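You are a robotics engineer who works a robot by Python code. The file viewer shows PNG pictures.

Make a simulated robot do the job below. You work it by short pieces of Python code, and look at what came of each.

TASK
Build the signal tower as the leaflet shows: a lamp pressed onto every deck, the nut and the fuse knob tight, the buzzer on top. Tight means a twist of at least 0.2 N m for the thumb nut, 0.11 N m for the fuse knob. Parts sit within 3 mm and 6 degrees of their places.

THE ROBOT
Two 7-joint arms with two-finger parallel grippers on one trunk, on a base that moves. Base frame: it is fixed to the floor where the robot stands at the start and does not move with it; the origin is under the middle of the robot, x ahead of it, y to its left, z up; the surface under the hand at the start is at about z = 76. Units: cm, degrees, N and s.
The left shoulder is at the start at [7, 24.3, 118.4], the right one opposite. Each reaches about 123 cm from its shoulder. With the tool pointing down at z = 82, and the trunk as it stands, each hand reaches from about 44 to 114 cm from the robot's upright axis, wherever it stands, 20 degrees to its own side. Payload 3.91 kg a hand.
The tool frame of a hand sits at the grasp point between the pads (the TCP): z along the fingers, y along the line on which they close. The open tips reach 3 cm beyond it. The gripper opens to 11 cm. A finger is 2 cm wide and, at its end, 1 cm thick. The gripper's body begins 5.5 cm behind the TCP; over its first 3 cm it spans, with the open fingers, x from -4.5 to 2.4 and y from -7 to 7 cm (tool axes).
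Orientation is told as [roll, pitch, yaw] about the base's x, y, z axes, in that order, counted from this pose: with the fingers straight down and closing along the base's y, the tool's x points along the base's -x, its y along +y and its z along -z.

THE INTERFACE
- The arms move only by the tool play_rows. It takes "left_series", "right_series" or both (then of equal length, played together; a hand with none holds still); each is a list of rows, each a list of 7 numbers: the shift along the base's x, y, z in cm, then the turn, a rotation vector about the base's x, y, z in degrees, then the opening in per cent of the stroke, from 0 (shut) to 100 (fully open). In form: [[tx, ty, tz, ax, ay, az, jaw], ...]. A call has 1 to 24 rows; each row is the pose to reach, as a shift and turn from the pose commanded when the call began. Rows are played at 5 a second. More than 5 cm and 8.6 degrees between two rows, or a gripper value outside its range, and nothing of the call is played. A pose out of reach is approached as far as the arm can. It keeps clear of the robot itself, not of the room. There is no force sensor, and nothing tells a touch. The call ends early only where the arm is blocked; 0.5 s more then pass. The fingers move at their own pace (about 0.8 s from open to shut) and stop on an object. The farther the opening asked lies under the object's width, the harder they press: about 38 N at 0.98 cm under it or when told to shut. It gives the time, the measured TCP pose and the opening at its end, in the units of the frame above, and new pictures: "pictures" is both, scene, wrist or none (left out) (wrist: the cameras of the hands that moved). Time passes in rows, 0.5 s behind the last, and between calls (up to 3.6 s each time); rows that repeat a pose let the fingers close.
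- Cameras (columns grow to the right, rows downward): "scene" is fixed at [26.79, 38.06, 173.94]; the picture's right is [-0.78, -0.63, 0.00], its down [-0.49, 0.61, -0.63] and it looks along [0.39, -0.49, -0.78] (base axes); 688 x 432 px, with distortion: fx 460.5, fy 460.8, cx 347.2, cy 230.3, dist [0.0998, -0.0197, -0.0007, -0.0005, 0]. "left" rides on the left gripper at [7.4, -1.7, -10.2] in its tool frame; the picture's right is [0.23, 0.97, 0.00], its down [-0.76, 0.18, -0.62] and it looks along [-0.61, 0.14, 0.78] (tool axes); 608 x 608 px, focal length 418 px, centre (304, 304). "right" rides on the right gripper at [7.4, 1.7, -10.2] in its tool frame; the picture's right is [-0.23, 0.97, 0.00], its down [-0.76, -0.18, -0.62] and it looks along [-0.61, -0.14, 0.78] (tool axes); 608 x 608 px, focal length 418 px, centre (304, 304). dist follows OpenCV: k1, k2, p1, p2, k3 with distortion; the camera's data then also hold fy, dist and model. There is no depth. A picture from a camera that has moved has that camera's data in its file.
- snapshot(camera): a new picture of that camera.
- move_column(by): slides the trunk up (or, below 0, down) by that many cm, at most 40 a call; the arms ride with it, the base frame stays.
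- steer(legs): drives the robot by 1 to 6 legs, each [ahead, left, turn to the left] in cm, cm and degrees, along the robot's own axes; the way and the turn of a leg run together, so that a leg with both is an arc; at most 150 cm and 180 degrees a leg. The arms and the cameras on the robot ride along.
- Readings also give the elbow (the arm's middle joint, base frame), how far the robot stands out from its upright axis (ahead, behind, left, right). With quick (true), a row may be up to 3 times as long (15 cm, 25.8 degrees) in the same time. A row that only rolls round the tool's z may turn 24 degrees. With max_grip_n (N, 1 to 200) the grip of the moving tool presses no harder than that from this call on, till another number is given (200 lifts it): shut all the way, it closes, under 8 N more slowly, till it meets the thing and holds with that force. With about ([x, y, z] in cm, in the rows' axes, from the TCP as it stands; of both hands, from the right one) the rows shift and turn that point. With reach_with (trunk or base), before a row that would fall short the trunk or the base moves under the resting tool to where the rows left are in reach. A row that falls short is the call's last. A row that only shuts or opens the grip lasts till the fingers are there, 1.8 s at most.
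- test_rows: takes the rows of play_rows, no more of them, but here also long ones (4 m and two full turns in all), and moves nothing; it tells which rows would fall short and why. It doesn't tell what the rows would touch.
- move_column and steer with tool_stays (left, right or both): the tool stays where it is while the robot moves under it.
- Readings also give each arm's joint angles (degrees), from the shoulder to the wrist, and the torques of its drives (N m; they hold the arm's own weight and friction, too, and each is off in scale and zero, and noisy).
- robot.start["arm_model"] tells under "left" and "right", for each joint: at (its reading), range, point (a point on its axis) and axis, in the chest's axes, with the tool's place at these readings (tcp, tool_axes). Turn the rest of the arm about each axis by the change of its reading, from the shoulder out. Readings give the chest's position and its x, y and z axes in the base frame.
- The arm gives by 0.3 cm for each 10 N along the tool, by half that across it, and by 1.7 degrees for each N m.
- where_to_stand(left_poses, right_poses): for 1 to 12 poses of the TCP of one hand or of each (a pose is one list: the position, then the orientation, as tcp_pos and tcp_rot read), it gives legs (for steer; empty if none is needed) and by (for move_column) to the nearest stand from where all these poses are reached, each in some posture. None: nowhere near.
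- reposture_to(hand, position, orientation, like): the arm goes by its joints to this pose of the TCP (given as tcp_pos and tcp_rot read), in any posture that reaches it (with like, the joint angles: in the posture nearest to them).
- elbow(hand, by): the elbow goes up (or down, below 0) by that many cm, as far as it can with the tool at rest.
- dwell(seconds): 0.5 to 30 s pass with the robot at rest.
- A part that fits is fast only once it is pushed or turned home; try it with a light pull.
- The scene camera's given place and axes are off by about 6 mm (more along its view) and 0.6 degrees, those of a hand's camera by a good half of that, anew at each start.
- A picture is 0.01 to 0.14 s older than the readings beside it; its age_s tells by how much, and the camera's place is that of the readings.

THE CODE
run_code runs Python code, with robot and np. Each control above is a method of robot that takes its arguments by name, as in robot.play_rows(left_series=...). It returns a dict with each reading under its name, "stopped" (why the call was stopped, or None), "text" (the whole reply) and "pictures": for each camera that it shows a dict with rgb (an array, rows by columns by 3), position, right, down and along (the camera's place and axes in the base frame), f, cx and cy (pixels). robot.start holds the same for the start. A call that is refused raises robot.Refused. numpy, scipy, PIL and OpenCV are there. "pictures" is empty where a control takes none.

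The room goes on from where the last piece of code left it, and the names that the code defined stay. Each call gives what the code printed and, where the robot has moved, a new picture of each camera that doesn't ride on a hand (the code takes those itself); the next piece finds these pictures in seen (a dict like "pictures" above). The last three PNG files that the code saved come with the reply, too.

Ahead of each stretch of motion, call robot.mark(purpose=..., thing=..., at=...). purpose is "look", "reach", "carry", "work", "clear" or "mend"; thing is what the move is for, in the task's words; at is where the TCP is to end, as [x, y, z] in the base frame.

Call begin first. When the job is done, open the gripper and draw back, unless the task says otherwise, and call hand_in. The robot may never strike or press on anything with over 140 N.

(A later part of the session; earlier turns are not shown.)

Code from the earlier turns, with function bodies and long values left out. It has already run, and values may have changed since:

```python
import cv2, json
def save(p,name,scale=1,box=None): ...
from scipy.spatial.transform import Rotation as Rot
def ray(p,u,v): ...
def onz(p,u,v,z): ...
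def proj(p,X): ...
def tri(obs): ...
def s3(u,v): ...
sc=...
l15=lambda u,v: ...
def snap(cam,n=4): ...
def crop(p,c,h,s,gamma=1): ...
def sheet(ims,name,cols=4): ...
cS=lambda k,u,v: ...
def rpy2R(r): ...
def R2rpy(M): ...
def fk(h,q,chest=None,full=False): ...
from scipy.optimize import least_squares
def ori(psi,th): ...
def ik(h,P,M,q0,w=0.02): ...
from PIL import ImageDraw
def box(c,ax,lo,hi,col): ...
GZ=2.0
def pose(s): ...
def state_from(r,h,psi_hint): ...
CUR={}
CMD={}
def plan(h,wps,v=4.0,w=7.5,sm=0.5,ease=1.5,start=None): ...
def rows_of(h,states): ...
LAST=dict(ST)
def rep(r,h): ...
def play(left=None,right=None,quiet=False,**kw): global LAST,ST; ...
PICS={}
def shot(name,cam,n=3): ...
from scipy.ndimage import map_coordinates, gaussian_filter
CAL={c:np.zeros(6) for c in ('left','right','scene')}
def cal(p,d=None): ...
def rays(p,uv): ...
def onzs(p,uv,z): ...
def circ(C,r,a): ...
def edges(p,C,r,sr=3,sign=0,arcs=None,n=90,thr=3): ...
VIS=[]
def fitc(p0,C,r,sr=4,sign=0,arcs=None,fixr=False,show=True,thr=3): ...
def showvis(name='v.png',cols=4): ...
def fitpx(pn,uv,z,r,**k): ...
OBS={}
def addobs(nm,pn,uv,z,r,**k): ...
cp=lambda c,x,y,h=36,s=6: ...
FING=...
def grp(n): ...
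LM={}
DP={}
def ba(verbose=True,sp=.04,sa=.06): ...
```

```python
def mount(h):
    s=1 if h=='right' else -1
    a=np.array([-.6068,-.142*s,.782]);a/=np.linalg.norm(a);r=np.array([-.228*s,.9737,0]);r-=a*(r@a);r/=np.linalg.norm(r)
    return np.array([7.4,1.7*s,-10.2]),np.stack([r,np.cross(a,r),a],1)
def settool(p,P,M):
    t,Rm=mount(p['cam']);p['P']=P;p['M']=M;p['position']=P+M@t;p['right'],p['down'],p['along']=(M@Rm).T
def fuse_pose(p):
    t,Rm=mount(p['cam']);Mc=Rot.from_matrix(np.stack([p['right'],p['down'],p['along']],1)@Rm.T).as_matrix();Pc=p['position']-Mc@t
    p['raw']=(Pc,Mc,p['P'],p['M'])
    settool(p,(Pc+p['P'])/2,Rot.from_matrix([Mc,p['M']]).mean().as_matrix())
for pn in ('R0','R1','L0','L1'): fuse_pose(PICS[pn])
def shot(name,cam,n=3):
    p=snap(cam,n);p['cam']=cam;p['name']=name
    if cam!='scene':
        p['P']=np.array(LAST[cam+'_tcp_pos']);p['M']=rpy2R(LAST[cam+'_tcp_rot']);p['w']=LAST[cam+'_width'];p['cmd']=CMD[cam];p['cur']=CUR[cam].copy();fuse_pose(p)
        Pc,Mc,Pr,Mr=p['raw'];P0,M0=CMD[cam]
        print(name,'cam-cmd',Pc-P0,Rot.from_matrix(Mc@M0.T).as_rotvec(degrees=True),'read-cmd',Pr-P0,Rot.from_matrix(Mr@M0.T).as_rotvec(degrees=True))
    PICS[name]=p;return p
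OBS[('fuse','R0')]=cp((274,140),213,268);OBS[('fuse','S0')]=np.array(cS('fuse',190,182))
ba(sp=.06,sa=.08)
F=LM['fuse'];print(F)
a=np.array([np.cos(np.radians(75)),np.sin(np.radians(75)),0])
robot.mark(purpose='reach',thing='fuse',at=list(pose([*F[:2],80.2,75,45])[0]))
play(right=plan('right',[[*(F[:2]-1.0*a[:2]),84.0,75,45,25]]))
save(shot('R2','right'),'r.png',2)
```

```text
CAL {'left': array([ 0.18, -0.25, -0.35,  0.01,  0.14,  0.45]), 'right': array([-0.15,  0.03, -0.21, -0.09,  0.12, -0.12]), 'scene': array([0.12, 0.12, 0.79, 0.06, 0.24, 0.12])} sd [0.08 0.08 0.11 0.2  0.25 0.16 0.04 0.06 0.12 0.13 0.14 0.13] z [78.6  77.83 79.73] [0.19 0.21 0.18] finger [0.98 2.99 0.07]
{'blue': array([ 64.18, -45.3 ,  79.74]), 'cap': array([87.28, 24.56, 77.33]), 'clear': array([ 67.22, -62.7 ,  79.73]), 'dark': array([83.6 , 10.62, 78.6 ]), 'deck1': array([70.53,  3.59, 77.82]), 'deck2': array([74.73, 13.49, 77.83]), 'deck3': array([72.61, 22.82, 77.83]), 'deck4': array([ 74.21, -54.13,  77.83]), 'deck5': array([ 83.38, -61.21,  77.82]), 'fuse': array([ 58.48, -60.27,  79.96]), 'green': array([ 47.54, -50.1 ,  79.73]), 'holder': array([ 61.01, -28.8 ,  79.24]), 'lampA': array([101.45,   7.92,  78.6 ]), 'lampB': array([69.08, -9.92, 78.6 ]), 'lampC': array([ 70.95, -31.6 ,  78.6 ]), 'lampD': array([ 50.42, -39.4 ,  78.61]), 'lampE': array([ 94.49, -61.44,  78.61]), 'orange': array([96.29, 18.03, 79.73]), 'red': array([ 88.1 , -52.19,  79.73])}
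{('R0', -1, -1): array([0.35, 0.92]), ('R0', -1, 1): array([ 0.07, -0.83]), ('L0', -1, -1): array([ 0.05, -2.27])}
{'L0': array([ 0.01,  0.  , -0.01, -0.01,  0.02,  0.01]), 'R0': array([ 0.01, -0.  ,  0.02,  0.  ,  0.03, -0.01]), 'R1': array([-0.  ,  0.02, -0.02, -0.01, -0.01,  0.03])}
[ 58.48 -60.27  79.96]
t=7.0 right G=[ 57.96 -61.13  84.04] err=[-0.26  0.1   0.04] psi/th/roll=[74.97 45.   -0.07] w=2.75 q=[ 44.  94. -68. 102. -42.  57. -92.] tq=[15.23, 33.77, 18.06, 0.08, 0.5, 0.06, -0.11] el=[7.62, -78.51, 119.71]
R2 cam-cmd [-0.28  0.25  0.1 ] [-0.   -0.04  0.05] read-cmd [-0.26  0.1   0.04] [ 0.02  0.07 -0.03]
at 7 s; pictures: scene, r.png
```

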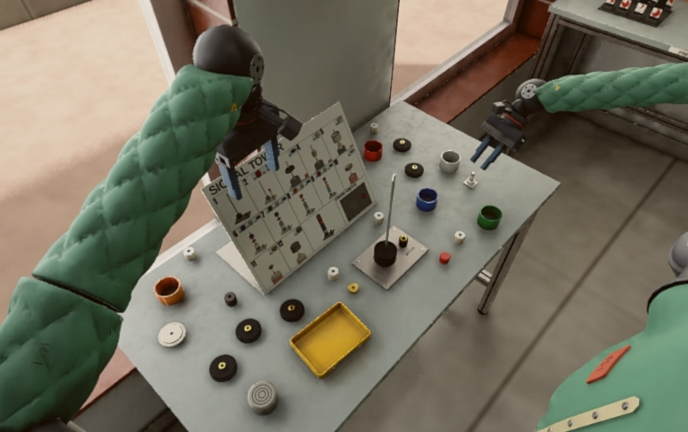

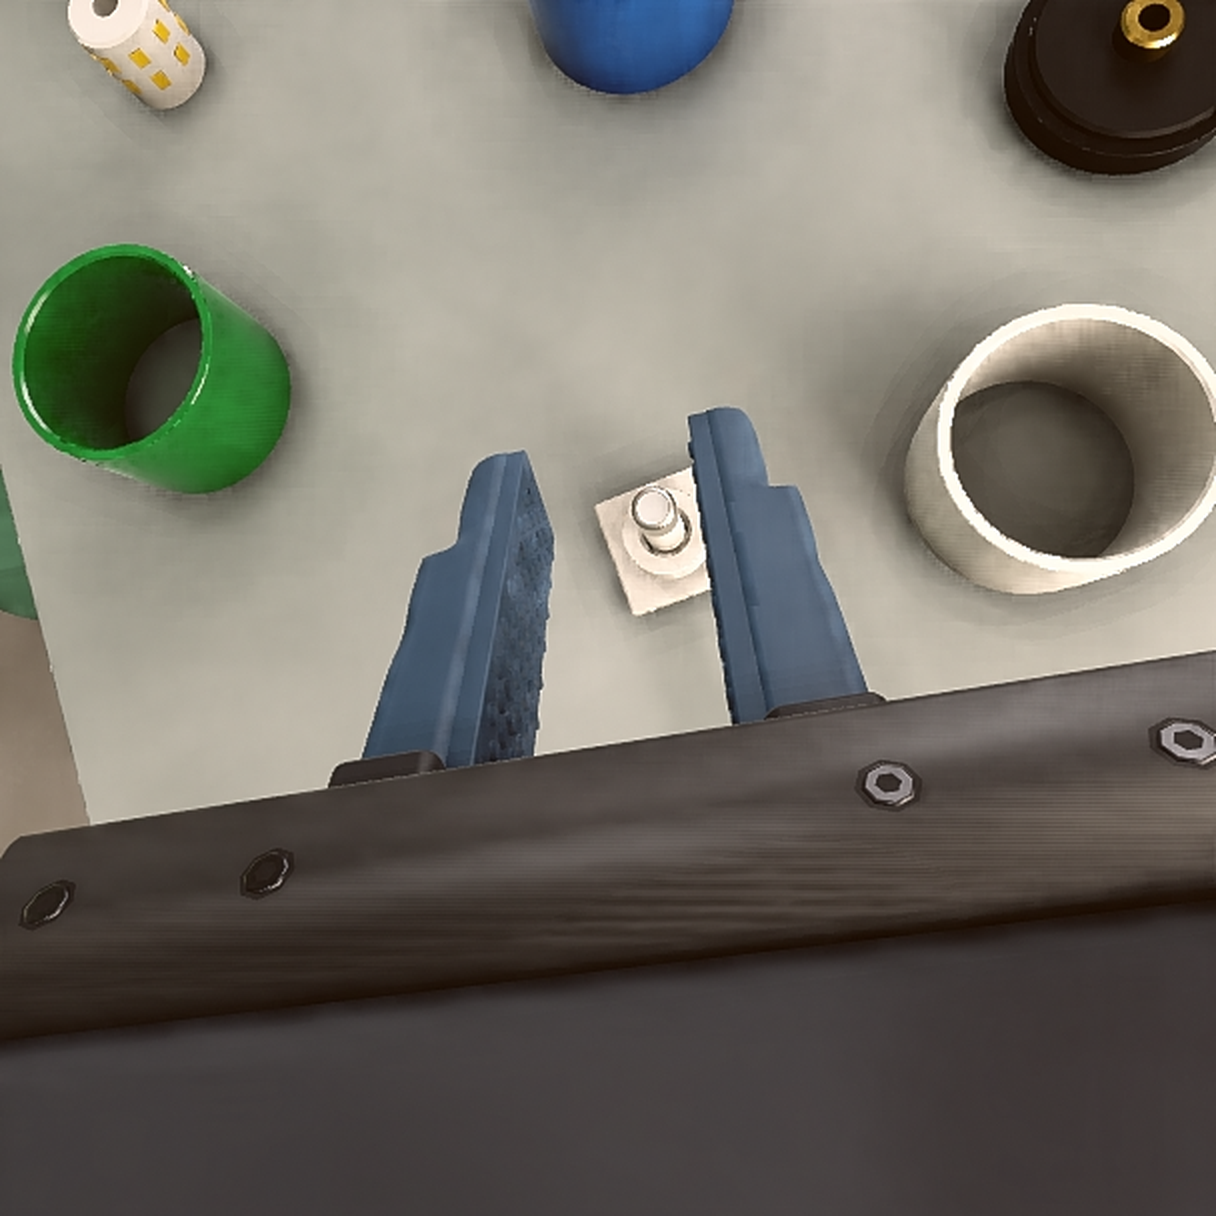

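```python
h2=lambda u,v:(u/2-.25,v/2-.25)
addobs('deck4','R2',h2(1153,17),77.83,.34,sr=2,sign=1)
addobs('clear','R2',h2(1085,437),79.73,2.87,sr=4,sign=-1,arcs=[(20,310)])
addobs('green','R2',h2(112,355),79.73,2.87,sr=4)
addobs('fuse','R2',h2(655,508),79.96,.42,sr=1.5)
FING+= [('R2',1,-1,h2(524,452)),('R2',1,1,h2(688,414))]
ba(sp=.06,sa=.08)
# table height from lens bottoms
def fitz(pn,C,r,arcs,z0,sr=3,sign=0,fixr=True):
    p=cal(PICS[pn]);z=z0
    for s in (sr,2,1.5):
        E=edges(p,[C[0],C[1],z],r,s,sign,arcs);px=np.linalg.norm(np.array([C[0],C[1],z])-p['position'])/p['f'];r0=r
        so=least_squares(lambda x:(np.linalg.norm(onzs(p,E,x[0])[:,:2]-C[:2],axis=1)-(r0 if fixr else x[1]))/px,[z,r],loss='cauchy',f_scale=.5);z=so.x[0];r=r0 if fixr else so.x[1]
    c=proj(p,[C[0],C[1],z])[0];hh=int(max(14,r/px*1.5));k=330/(2*hh);im=crop(p,c,hh,k,.6);d=ImageDraw.Draw(im);o=np.round(c)-hh-.5
    for e in proj(p,circ([C[0],C[1],z],r,np.linspace(0,6.283,48))): x,y=(e-o)*k;d.ellipse([x-1,y-1,x+1,y+1],fill='cyan')
    for e in E: x,y=(e-o)*k;d.point([x,y],fill='red')
    VIS.append(im);return round(z,3),round(r,3)
print(fitz('R2',LM['green'],2.87,[(-100,10)],75.8,sr=6),fitz('R2',LM['blue'],2.87,[(-170,-50)],75.8,sr=6),fitz('R2',LM['lampD'],1.2,[(-130,0)],75.8,sr=6))
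showvis()
sheet([crop(PICS['R2'],h2(660,535),45,8,.9),crop(PICS['R2'],h2(1100,90),60,6,.45)],'a.png',2)
```

```text
deck4 R2 [ 74.22 -54.26  77.83] 0.348 [576.74   8.24]
clear R2 [ 67.2  -62.84  79.73] 2.883 [540.23 217.79]
green R2 [ 47.63 -50.29  79.73] 2.865 [ 54.69 174.99]
fuse R2 [ 58.56 -60.31  79.96] 0.439 [327.7  253.43]
CAL {'left': array([ 0.17, -0.25, -0.41, -0.02,  0.17,  0.47]), 'right': array([-0.15,  0.01, -0.26, -0.14,  0.11, -0.12]), 'scene': array([0.16, 0.17, 0.68, 0.08, 0.21, 0.1 ])} sd [0.08 0.07 0.1  0.19 0.25 0.16 0.04 0.06 0.11 0.12 0.13 0.13] z [78.56 77.81 79.66] [0.15 0.15 0.13] finger [0.98 3.   0.09]
{'blue': array([ 64.22, -45.33,  79.67]), 'cap': array([87.3 , 24.63, 77.3 ]), 'clear': array([ 67.25, -62.78,  79.66]), 'dark': array([83.62, 10.66, 78.56]), 'deck1': array([70.52,  3.63, 77.81]), 'deck2': array([74.73, 13.53, 77.81]), 'deck3': array([72.6 , 22.88, 77.81]), 'deck4': array([ 74.24, -54.19,  77.82]), 'deck5': array([ 83.43, -61.26,  77.81]), 'fuse': array([ 58.54, -60.27,  79.97]), 'green': array([ 47.53, -50.14,  79.66]), 'holder': array([ 61.03, -28.81,  79.2 ]), 'lampA': array([101.5 ,   7.96,  78.56]), 'lampB': array([69.1 , -9.91, 78.56]), 'lampC': array([ 70.98, -31.62,  78.56]), 'lampD': array([ 50.43, -39.43,  78.56]), 'lampE': array([ 94.59, -61.5 ,  78.56]), 'orange': array([96.35, 18.1 , 79.66]), 'red': array([ 88.2 , -52.24,  79.66])}
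{('R0', -1, -1): array([0.47, 0.94]), ('R0', -1, 1): array([ 0.16, -0.8 ]), ('L0', -1, -1): array([ 0.06, -2.19]), ('R2', 1, -1): array([ 0.47, -1.04]), ('R2', 1, 1): array([-0.66,  0.9 ])}
{'L0': array([ 0.02,  0.01, -0.  , -0.01,  0.02,  0.02]), 'R0': array([-0.  , -0.  ,  0.03,  0.  ,  0.01, -0.03]), 'R1': array([ 0.02,  0.05, -0.02, -0.03,  0.02,  0.05]), 'R2': array([-0.03, -0.03, -0.  ,  0.01, -0.03,  0.  ])}
(np.float64(75.795), 2.87) (np.float64(75.769), 2.87) (np.float64(75.742), 1.2)
at 7 s; pictures: v.png, a.png
```

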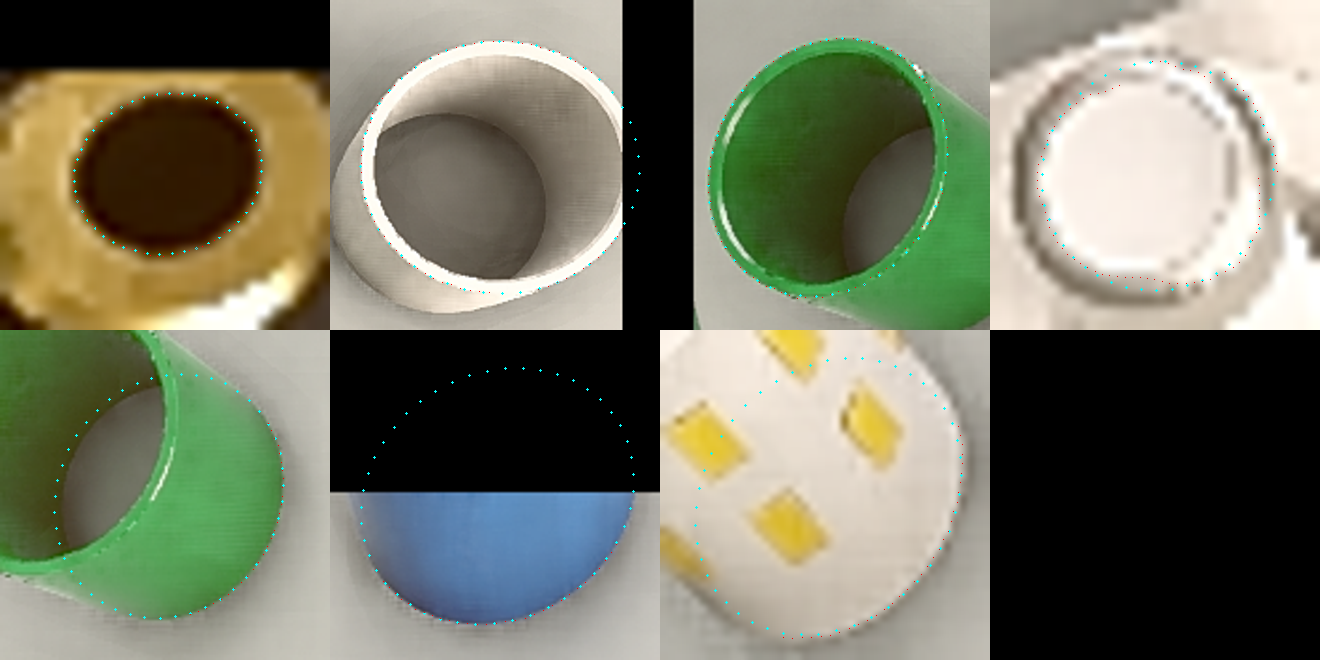

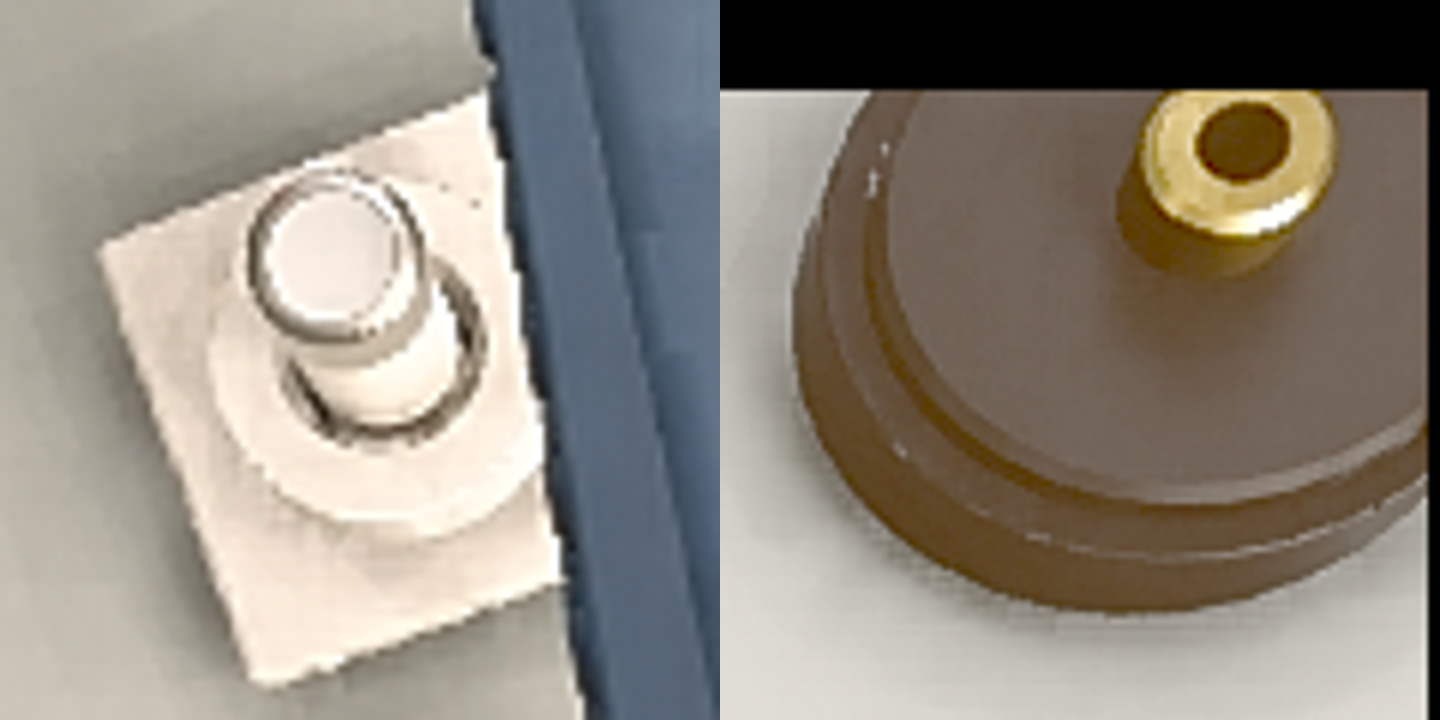

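```python
OBS[('fuse','R2')]=cp((330,267),335,255,45,8);F=onz(cal(PICS['R2']),*OBS[('fuse','R2')],80.0);print(F)
def resync(h,off):
    off=np.array(off,float);CUR[h][:3]+=off;CMD[h]=pose(CUR[h])
resync('right',[-.24,.13,.05])
def av(psi): return np.array([np.cos(np.radians(psi)),np.sin(np.radians(psi)),0])
def jaw(h,j,**kw):
    s=CUR[h].copy();s[5]=j;return play(**{h:[s]},**kw)
TZ=75.8
play(right=plan('right',[[*F[:2],80.2,75,45,25]],v=2.0))
robot.mark(purpose='reach',thing='fuse',at=list(CMD['right'][0]))
jaw('right',0,max_grip_n=10)
p=shot('R3','right');sheet([crop(p,(315,260),70,6,.9)],'a.png',1)
```

```text
[ 58.5  -60.29  80.  ]
t=8.1 right G=[ 58.59 -60.32  80.34] err=[ 0.08 -0.03  0.14] psi/th/roll=[74.97 45.   -0.07] w=2.75 q=[ 43.  92. -69. 101. -42.  54. -93.] tq=[16.62, 34.83, 17.86, 0.51, 0.53, 0.04, -0.16] el=[8.95, -78.69, 118.08]
t=9.9 right G=[ 58.54 -60.29  80.24] err=[0.04 0.   0.04] psi/th/roll=[75.01 45.   -0.21] w=0.91 q=[ 43.  92. -69. 101. -42.  54. -93.] tq=[16.81, 34.1, 17.34, 0.69, 0.54, 0.12, -0.1] el=[8.95, -78.69, 118.08]
R3 cam-cmd [-0.1   0.18  0.2 ] [0.09 0.14 0.05] read-cmd [0.04 0.   0.04] [0.06 0.2  0.01]
at 10 s; pictures: scene, a.png
```

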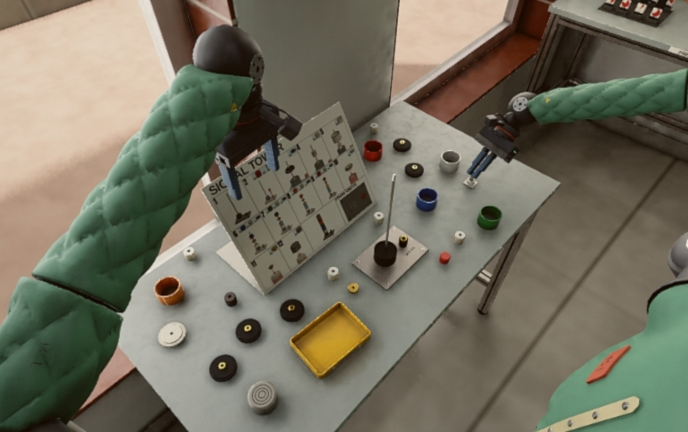

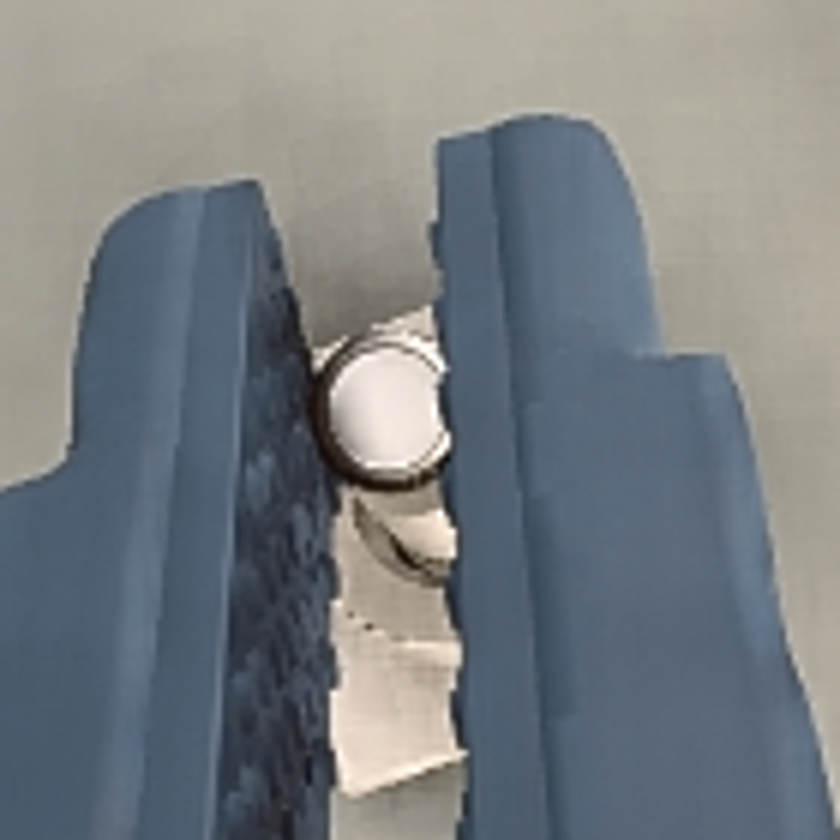

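```python
H=LM['holder'].copy()
robot.mark(purpose='carry',thing='fuse',at=list(pose([*H[:2],81,75,45])[0]))
play(right=plan('right',[[*CUR['right'][:2],85.5,75,45,0,2.0],[59,-56,87,75,45,0],[*(H-3.2*av(75))[:2],85.0,75,45,0]]))
save(shot('R4','right'),'r.png',2)
S=shot('S1','scene');save(S,'a.png',6,(350,190,490,300))
```

```text
t=13.4 right G=[ 60.3  -32.06  85.08] err=[ 0.1  -0.16  0.08] psi/th/roll=[75.01 45.   -0.21] w=0.91 q=[ 49.  80. -67. 123. -73.  43. -49.] tq=[21.13, 24.27, 16.92, 3.9, 0.45, -0.49, -0.1] el=[17.81, -76.9, 111.14]
R4 cam-cmd [ 0.03 -0.06  0.09] [ 0.06  0.13 -0.03] read-cmd [ 0.11 -0.16  0.08] [0.06 0.2  0.01]
at 13 s; pictures: scene, r.png, a.png
```

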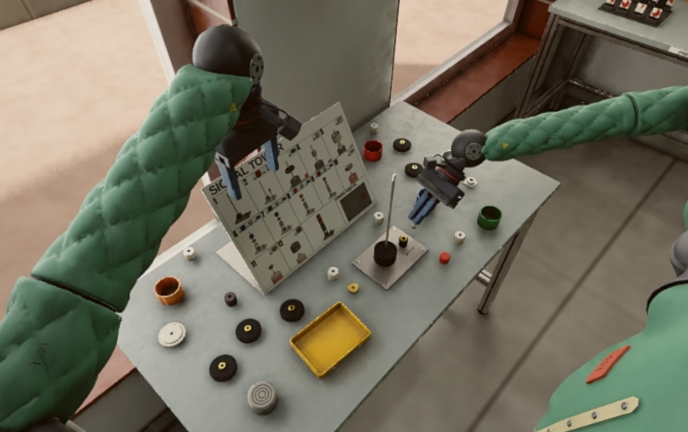

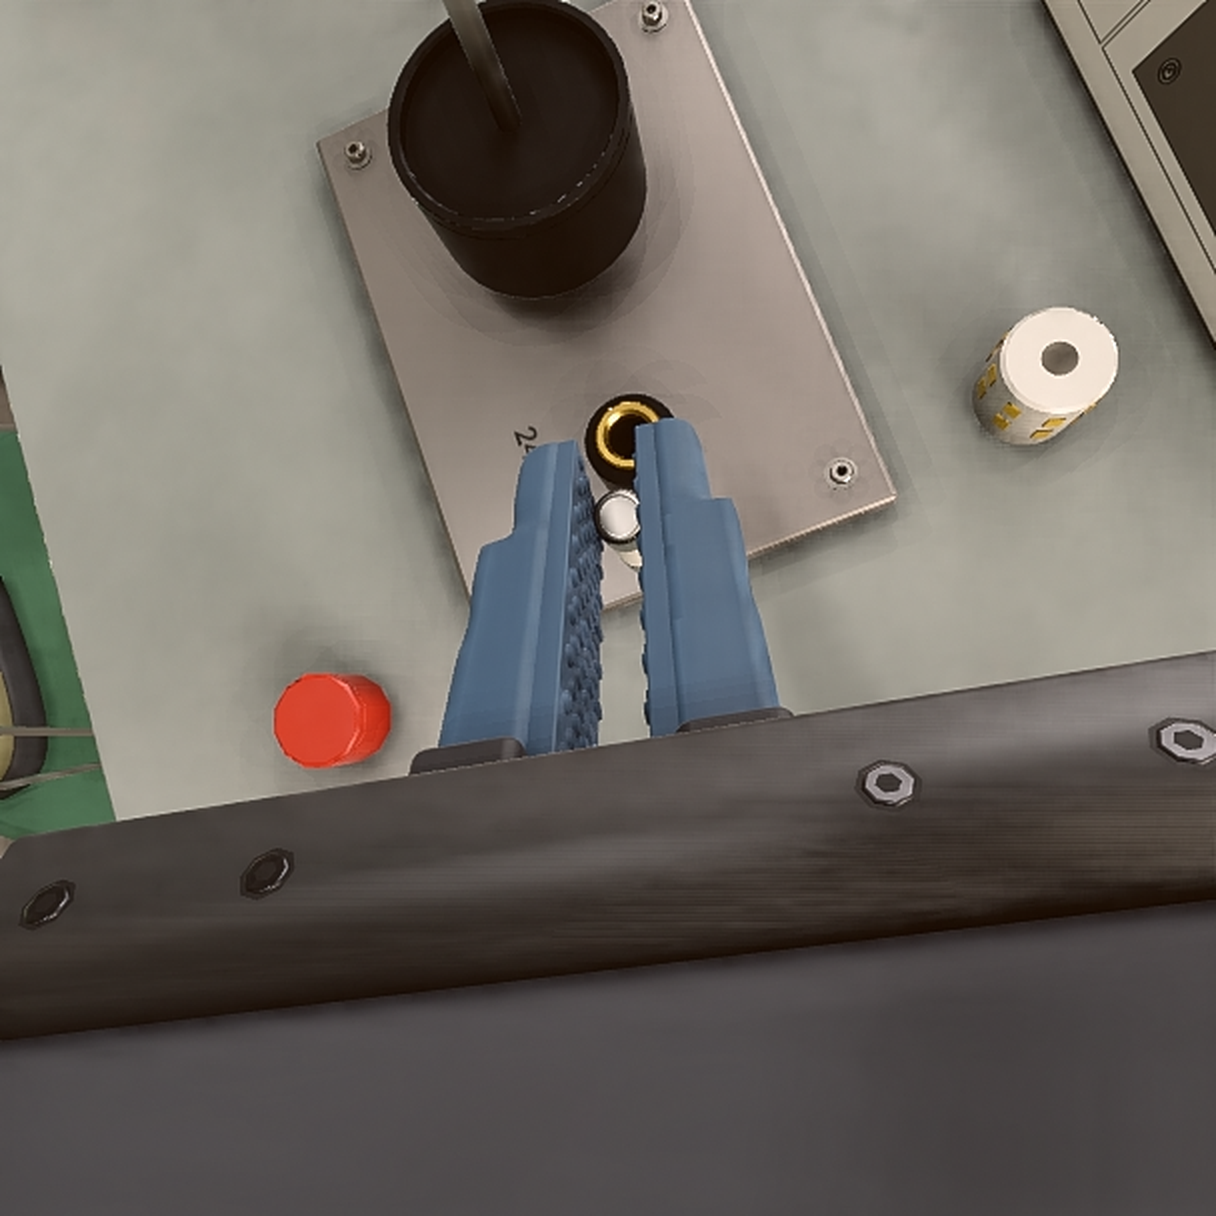

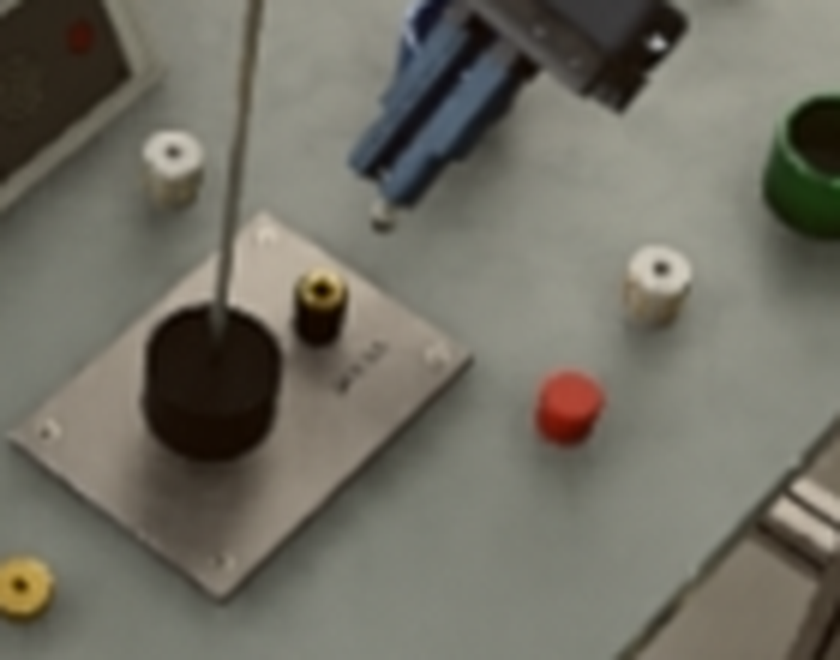

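```python
addobs('lampC','R4',h2(1060,358),78.56,.38,sr=2,sign=1)
addobs('holder','R4',h2(631,434),79.2,.75,sr=2,sign=-1,arcs=[(70,255)])
addobs('holder','R0',(537.3,106.6),79.2,.75,sr=2,sign=-1)
addobs('knob','R4',h2(318,720),78.2,1.15,sr=3,arcs=[(60,300)])
addobs('knob','R1',l15(224,82),78.2,1.15,sr=2,arcs=[(0,220)])
addobs('scrA','R4',h2(841,471),76.9,.15,sr=1.5,sign=1);addobs('scrA','R0',l15(756,216),76.9,.15,sr=1.2,sign=1)
addobs('foot','R4',h2(510,112),80.5,2.9,sr=4,arcs=[(0,200)])
showvis()
sheet([crop(PICS['R4'],h2(625,490),50,8,.8),crop(PICS['R4'],h2(520,150),80,5,.45)],'a.png',2)
```

```text
lampC R4 [ 70.97 -31.66  78.56] 0.409 [529.45 178.7 ]
holder R4 [ 61.03 -28.84  79.2 ] 0.827 [314.28 216.58]
holder R0 [ 61.01 -28.81  79.2 ] 0.838 [537.25 106.44]
knob R4 [ 50.25 -31.79  78.2 ] 1.257 [158.09 359.75]
knob R1 [ 50.12 -31.95  78.2 ] 1.237 [148.24  56.95]
scrA R4 [ 65.67 -31.55  76.9 ] 0.123 [420.53 234.95]
scrA R0 [ 65.67 -31.41  76.9 ] 0.124 [504.31 144.49]
foot R4 [ 61.83 -20.48  80.5 ] 2.929 [255.84  54.47]
at 13 s; pictures: v.png, a.png
```

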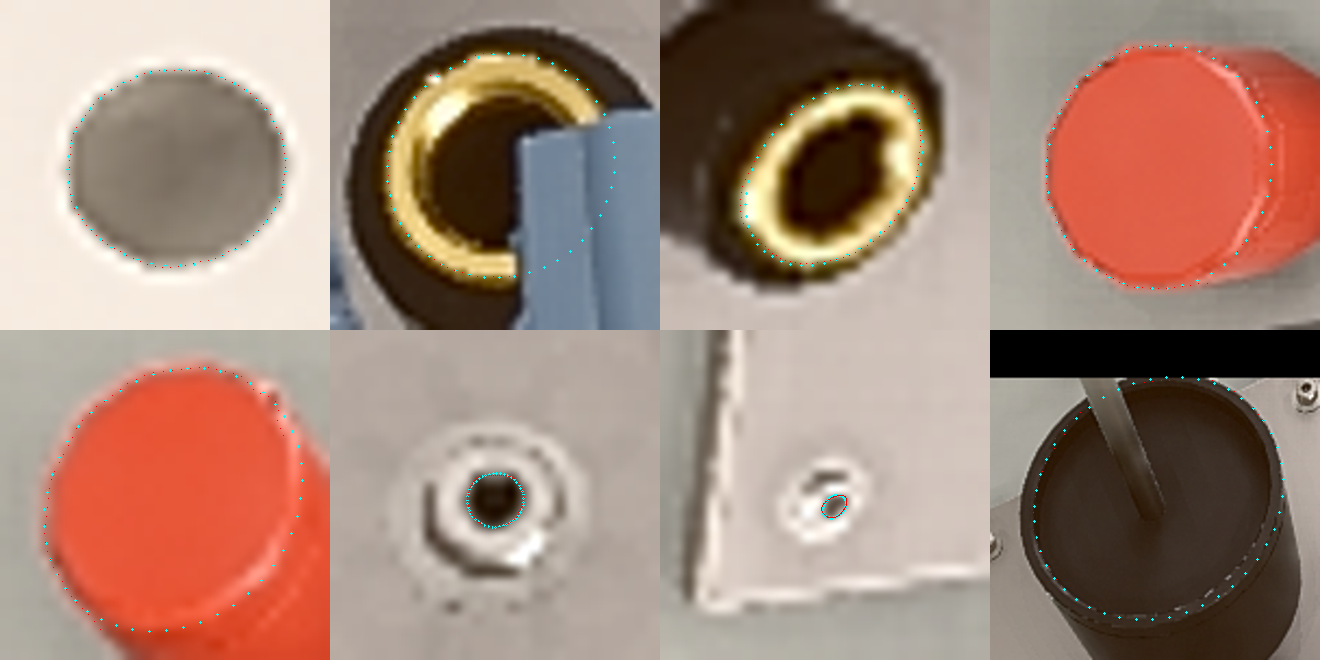

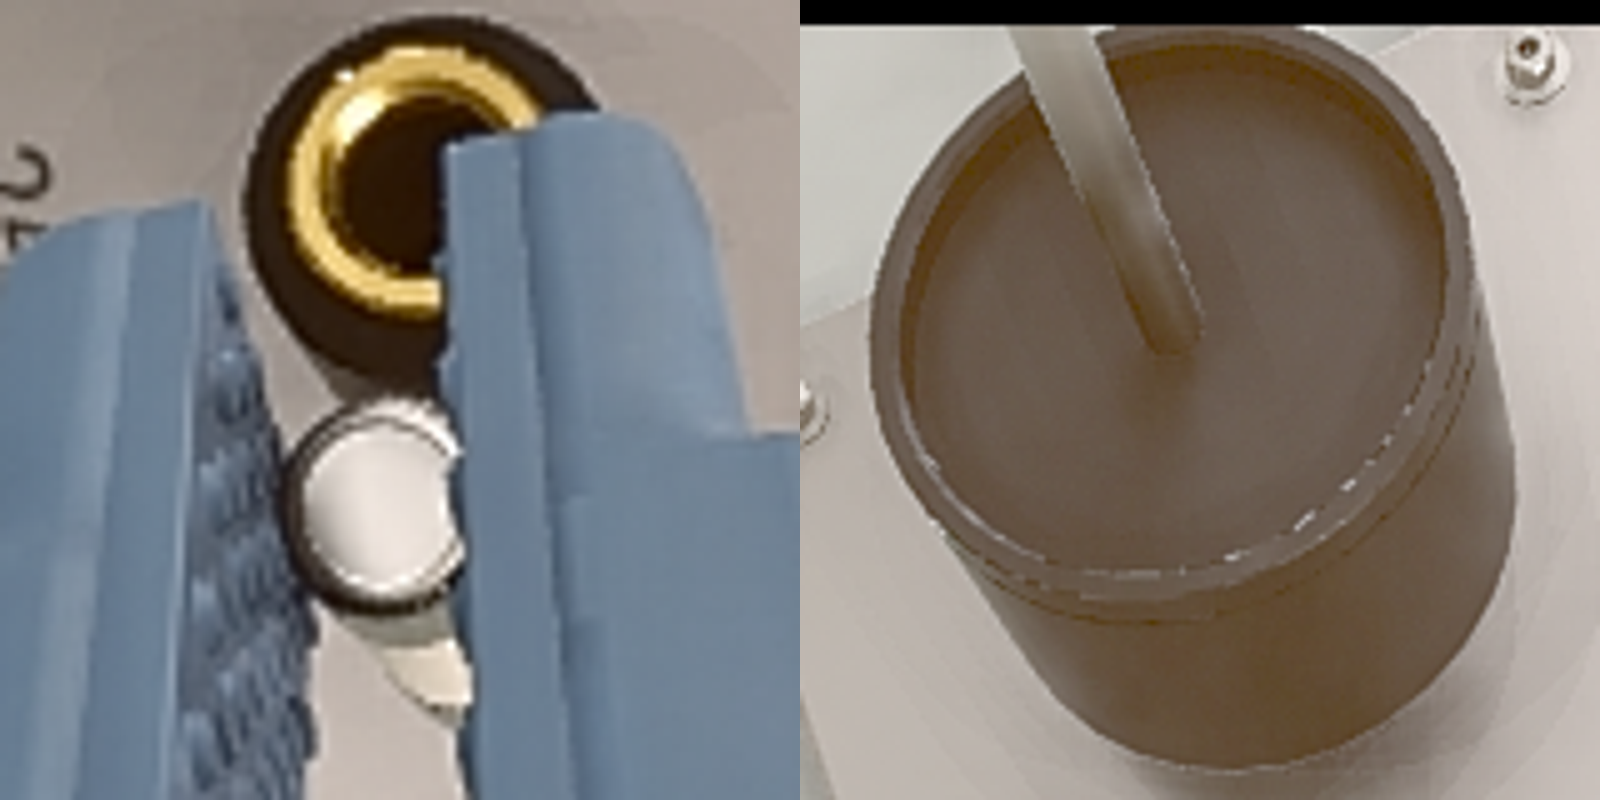

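```python
ba(False,sp=.06,sa=.08);print(LM['holder'],LM['knob'],LM['scrA'])
def Gof(p): return p['P']+GZ*p['M'][:,2]
def overlay(p0,circs,c,h,s,gamma=.8,pts=()):
    p=cal(p0);im=crop(p,c,h,s,gamma);d=ImageDraw.Draw(im);o=np.round(c)-h-.5
    for (C,r),col in zip(circs,['cyan','red','lime','yellow','magenta','white']*5):
        for e in proj(p,circ(C,r,np.linspace(0,6.283,60))): x,y=(e-o)*s;d.ellipse([x-1,y-1,x+1,y+1],fill=col)
    for X in pts:
        x,y=(proj(p,X)[0]-o)*s;d.line([x-5,y,x+5,y],fill='red');d.line([x,y-5,x,y+5],fill='red')
    return im
p=PICS['R4'];G=Gof(p);print(G)
C,r,c=fitpx('R4',cp((312,245),385,505,50,8),G[2]-.25,.4,sr=1.5,sign=-1,arcs=[(60,290)]);print(C-G,r);VIS.clear()
overlay(p,[(C,.5),(C-[0,0,1],.5),(C-[0,0,2.8],.5),(C-[0,0,3.8],.5)],(315,268),30,14).save('a.png')
S=cal(PICS['S1']);overlay(PICS['S1'],[(C-[0,0,3.8],.5),(LM['holder'],.83)],proj(S,C-[0,0,3.8])[0],20,20).save('b.png')
```

```text
CAL {'left': array([ 0.19, -0.25, -0.4 ,  0.  ,  0.12,  0.46]), 'right': array([-0.14,  0.01, -0.26, -0.14,  0.07, -0.1 ]), 'scene': array([0.14, 0.18, 0.76, 0.1 , 0.24, 0.11])} sd [0.07 0.07 0.1  0.19 0.22 0.16 0.04 0.06 0.1  0.12 0.12 0.11] z [78.59 77.84 79.69] [0.13 0.15 0.12] finger [0.98 3.   0.09]
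[ 61.02 -28.84  79.24] [ 50.08 -31.71  77.88] [ 65.58 -31.58  77.21]
[ 60.26 -32.01  85.08]
[ 0.   -0.07 -0.25] 0.3928561003033887
at 13 s; pictures: a.png, b.png
```

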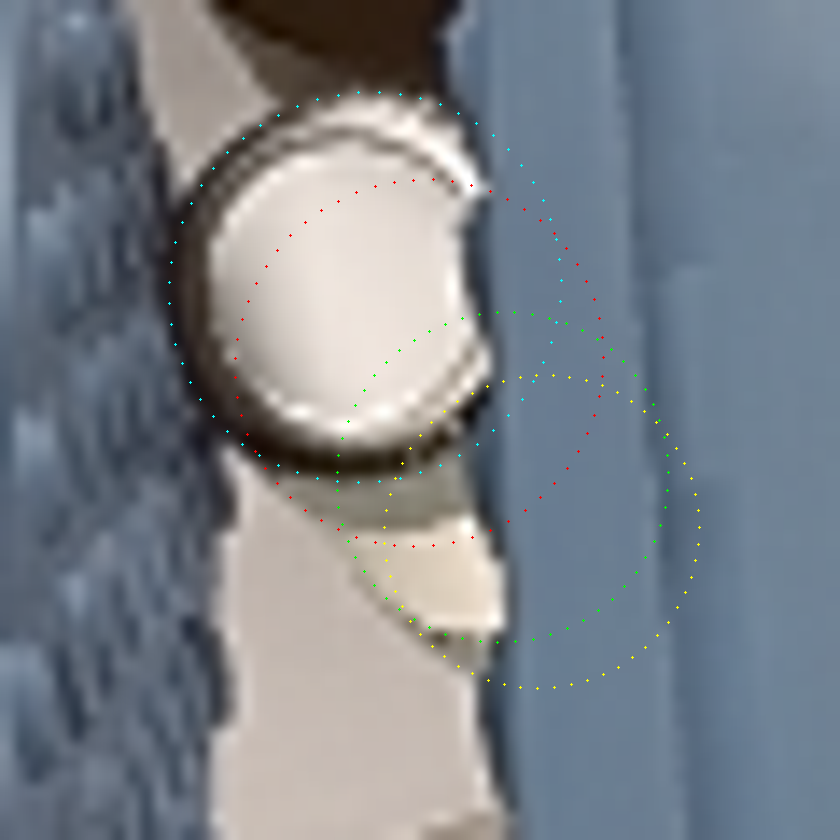

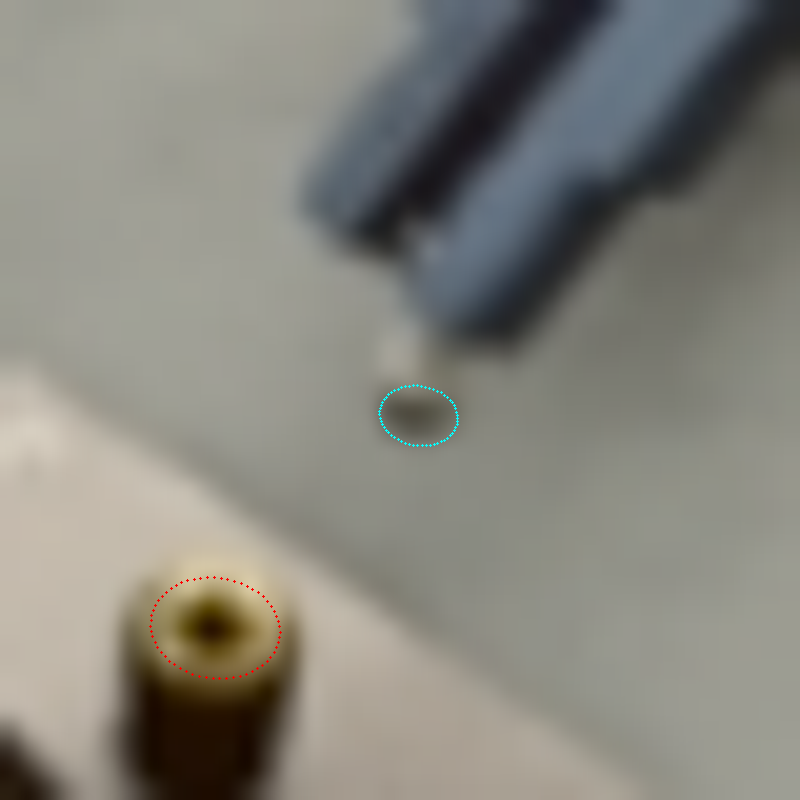

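```python
Hh=onz(cal(PICS['R4']),*OBS[('holder','R4')],79.24);d=Hh-C;print(d)
T=CUR['right'][:2]+d[:2]
play(right=plan('right',[[*T,84.4,75,45,0,2],[*T,83.6,75,45,0,.8],[*T,80.85,75,45,0,.6]],sm=.3))
p=shot('R5','right');G=Gof(p)
sheet([overlay(p,[(G+[0,-.07,-.25],.5),(LM['holder'],.83),(LM['holder'],1.1)],(315,268),40,9),crop(shot('S2','scene'),(403,236),24,15)],'a.png',2)
```

```text
[ 0.76  3.23 -5.59]
t=15.4 right G=[ 61.01 -28.77  80.93] err=[ 0.06 -0.1   0.08] psi/th/roll=[74.97 44.9  -0.07] w=0.91 q=[ 47.  75. -69. 122. -79.  41. -45.] tq=[22.75, 22.24, 16.27, 6.72, 0.4, -0.35, 0.0] el=[20.49, -75.71, 108.28]
R5 cam-cmd [-0.14  0.01  0.09] [ 0.    0.02 -0.03] read-cmd [ 0.06 -0.09  0.09] [-0.08  0.09 -0.03]
at 15 s; pictures: scene, a.png
```

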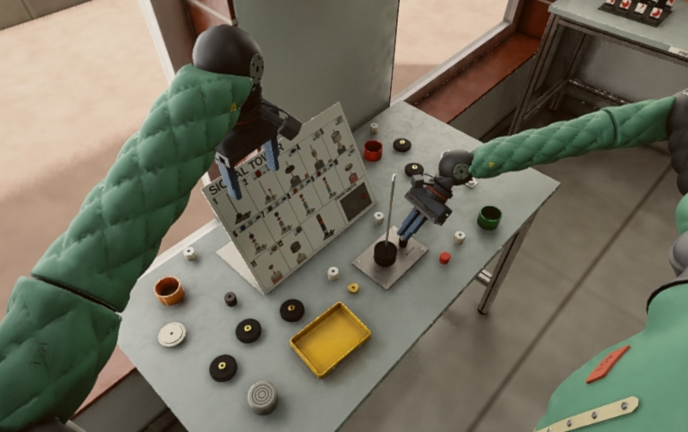

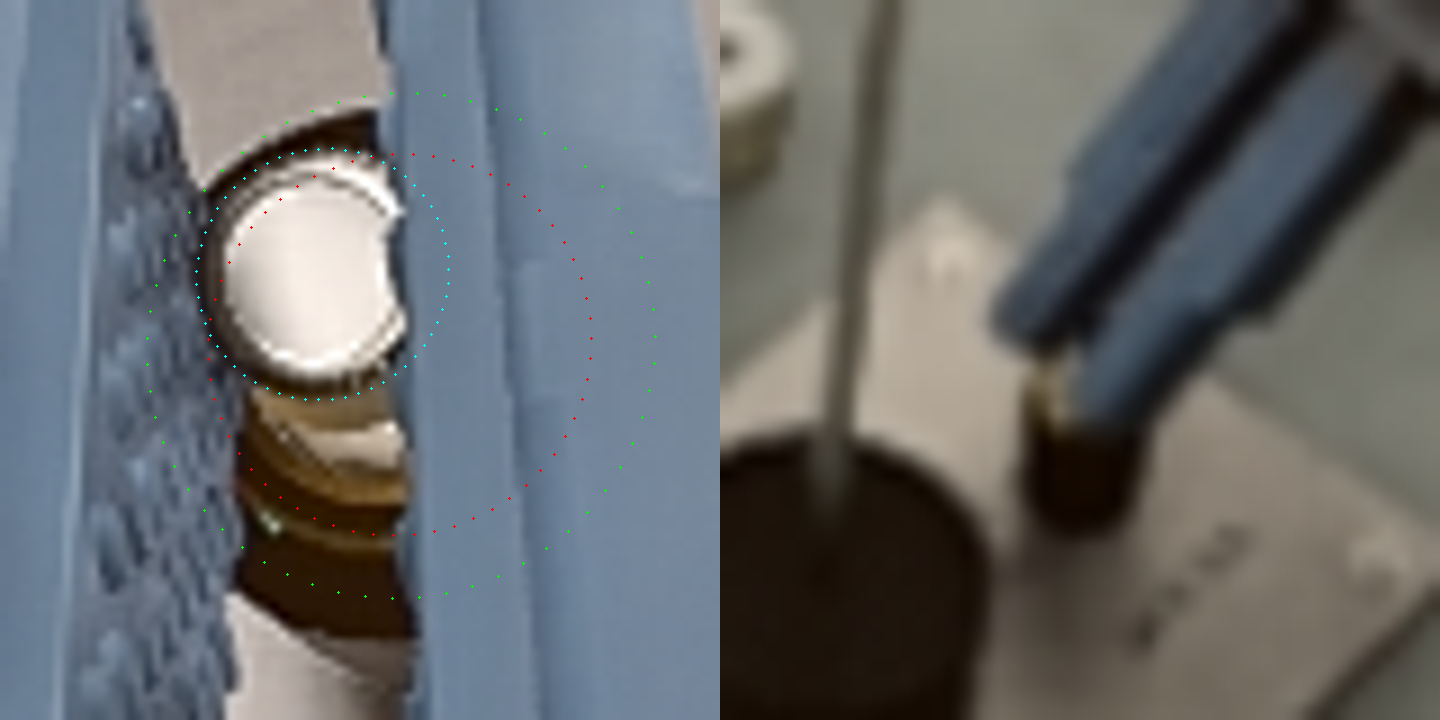

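```python
ROD=np.array([61.85,-20.6]);RTOP=108.
def cylpts(c,r,z0,z1):
    a=np.linspace(0,6.283,16,endpoint=False);return np.vstack([circ([c[0],c[1],z],r,a) for z in np.linspace(z0,z1,max(2,int(z1-z0)+1))]+[[c[0],c[1],z1]])
LM.update(buzzer=np.array([*onz(cal(PICS['S0']),*s3(456,944),79.0)]),nut=onz(cal(PICS['S0']),*OBS[('nut','S0')],77.2))
OB={}
for n,X in LM.items():
    g=grp(n)
    if g=='lamp': OB[n]=cylpts(X,1.2,TZ,78.6)
    if g=='lens': OB[n]=cylpts(X,2.9,TZ,79.7)
    if g=='deck': OB[n]=np.vstack([cylpts(X,2.9,TZ,77.1),cylpts(X,.8,77,77.85)])
OB['cap']=cylpts(LM['cap'],3,TZ,77.3);OB['buzzer']=cylpts(LM['buzzer'],3,TZ,79.3);OB['nut']=cylpts(LM['nut'],1.4,TZ,77.3);OB['knob']=cylpts(LM['knob'],1.25,TZ,77.9)
OB['stand']=cylpts([58.5,-60.3],2,TZ,77.5);OB['holder']=cylpts(LM['holder'],1.25,TZ,80.8);OB['tower']=cylpts(ROD,3,TZ,80.5);OB['rod']=cylpts(ROD,.3,80,RTOP)
Sc=cal(PICS['S0']);b0,b1=onz(Sc,*s3(465,643),TZ),onz(Sc,*s3(800,370),TZ);t0=tri([(Sc,*s3(275,322)),(cal(PICS['L0']),*l15(377,516))])[0];print(b0,b1,t0,LM['buzzer'],LM['nut'])
OB['leaflet']=np.array([b0+(b1-b0)*i+(t0-b0)*j for i in np.linspace(0,1,42) for j in np.linspace(0,1,30)]+[b0+(b1-b0)*i+np.array([19.,-1.5,0.5])*j for i in (0,1) for j in np.linspace(0,1,20)])
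tr=[onz(Sc,*s3(*c),78.5) for c in [(543,785),(688,668),(782,760),(632,888)]]
OB['tray']=np.array([tr[i]+(tr[(i+1)%4]-tr[i])*t-[0,0,dz] for i in range(4) for t in np.linspace(0,1,15) for dz in (0,1.3)])
def sdbox(X,lo,hi):
    c=(np.array(lo)+hi)/2;e=(np.array(hi)-lo)/2;q=np.abs(X-c)-e
    return np.linalg.norm(np.maximum(q,0),axis=1)+np.minimum(q.max(1),0)
def handsd(h,s,X,w=None):
    P,M=pose(s);T=(X-P)@M;w=s[5]*.11 if w is None else w;t,Rm=mount(h);Ta=T.copy();Ta[:,1]=np.abs(Ta[:,1])
    cyl=np.hypot(np.maximum(np.hypot(T[:,0],T[:,1])-4.5,0),np.maximum(np.abs(T[:,2]+15)-4,0))
    a0=np.array([3.5,t[1]*.5,-14]);a1=t-Rm[:,2]*1.5;u=np.clip((T-a0)@(a1-a0)/((a1-a0)@(a1-a0)),0,1)
    return dict(finger=np.minimum(sdbox(Ta,[-1,w/2,1],[1,w/2+1.1,3]),sdbox(Ta,[-1,w/2,-5.5],[1,w/2+1.8,1.2])),body=sdbox(T,[-4.5,-7,-11],[2.4,7,-5.5]),wrist=np.minimum(cyl,np.linalg.norm(T-[0,0,-19],axis=1)-5.5),
      cam=np.minimum(sdbox((T-t)@Rm,[-1.5,-1.5,-2.6],[1.5,1.5,0]),np.linalg.norm(T-a0-u[:,None]*(a1-a0),axis=1)-1.4))
def check(h,states,skip=(),lim=2.0,w=None,held=None):
    st=[CUR[h]]+list(states);st=[a+(b-a)*t for a,b in zip(st[:-1],st[1:]) for t in (.33,.67,1)];out={}
    for i,s in enumerate(st):
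        for n,X in OB.items():
            if n in skip or np.linalg.norm(X-s[:3],axis=1).min()>32: continue
            D=handsd(h,s,X,w)
            if held and n not in('rod','tower'): D['held']=np.hypot(np.maximum(np.linalg.norm(X[:,:2]-s[:2],axis=1)-held[0],0),np.maximum(np.abs(X[:,2]-s[2]-(held[2]-held[1])/2)-(held[1]+held[2])/2,0))
            for k,d in D.items():
                if d.min()<out.get((n,k),(lim,))[0]: out[(n,k)]=(round(float(d.min()),2),i//3)
    print('clearance',h,len(states),'rows',out);return out
K=LM['knob'];g=CUR['right']
pr=plan('right',[[*g[:3],75,45,35],[g[0]-.6,g[1]-1.8,84,75,45,42,2.5],[K[0],K[1],84,60,0,42]])
check('right',pr,w=4)
# facet phase of the knob
p=cal(PICS['R4']);E=edges(p,K,1.27,2.5,0,[(90,290)],n=240);W=onzs(p,E,K[2])[:,:2]-K[:2];an=np.arctan2(W[:,1],W[:,0]);rr=np.linalg.norm(W,axis=1)
for n in (8,10,12,14,16):
    A=np.stack([np.ones_like(an),np.cos(an),np.sin(an),np.cos(n*an),np.sin(n*an)],1);c=np.linalg.lstsq(A,rr,rcond=None)[0];print(n,c[0],np.hypot(*c[3:]),np.degrees(np.arctan2(c[4],c[3]))/n)
```

```text
[78.96  4.16 75.8 ] [ 75.36 -36.96  75.8 ] [ 92.87   3.3  103.12] [61.07 22.13 79.  ] [ 62.82 -10.02  77.2 ]
clearance right 11 rows {('holder', 'finger'): (0.6, 2)}
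8 1.2851499243326376 0.00624166152421879 2.52507920144851
10 1.2852585856993461 0.007131174269965374 -15.742198934796917
12 1.286005440654879 0.009717736304492037 -4.822222548629827
14 1.2854382102929998 0.006100255886763751 -9.977428229127531
16 1.2856974093867404 0.0040505388587907705 3.7494324100072762
at 15 s; pictures: none, as the robot has not moved
```

```python
robot.mark(purpose='clear',thing='fuse',at=list(pose([g[0]-.6,g[1]-1.8,84,75,45])[0]))
jaw('right',25,quiet=True)
robot.mark(purpose='reach',thing='fuse knob',at=[K[0],K[1],79.4])
g=CUR['right'];play(right=plan('right',[[g[0]-.6,g[1]-1.8,84,75,45,35,2.5],[K[0],K[1],83,70,0,42]]))
save(shot('R6','right'),'r.png',1.5)
S=shot('S3','scene');sheet([crop(S,(440,200),70,5,.5),crop(S,(403,236),20,17.5)],'a.png',2)
```

```text
t=18.4 right G=[ 50.11 -31.92  83.07] err=[ 0.03 -0.21  0.07] psi/th/roll=[70.2  0.2  0.1] w=4.59 q=[  58.   73.  -74.  137. -108.   86.   -6.] tq=[23.6, 15.81, 15.08, 4.64, 0.01, 0.05, -0.06] el=[24.11, -74.65, 108.87]
R6 cam-cmd [-0.07 -0.11  0.11] [ 0.04 -0.08  0.26] read-cmd [ 0.02 -0.22  0.07] [ 0.15 -0.16  0.2 ]
at 18 s; pictures: scene, r.png, a.png
```

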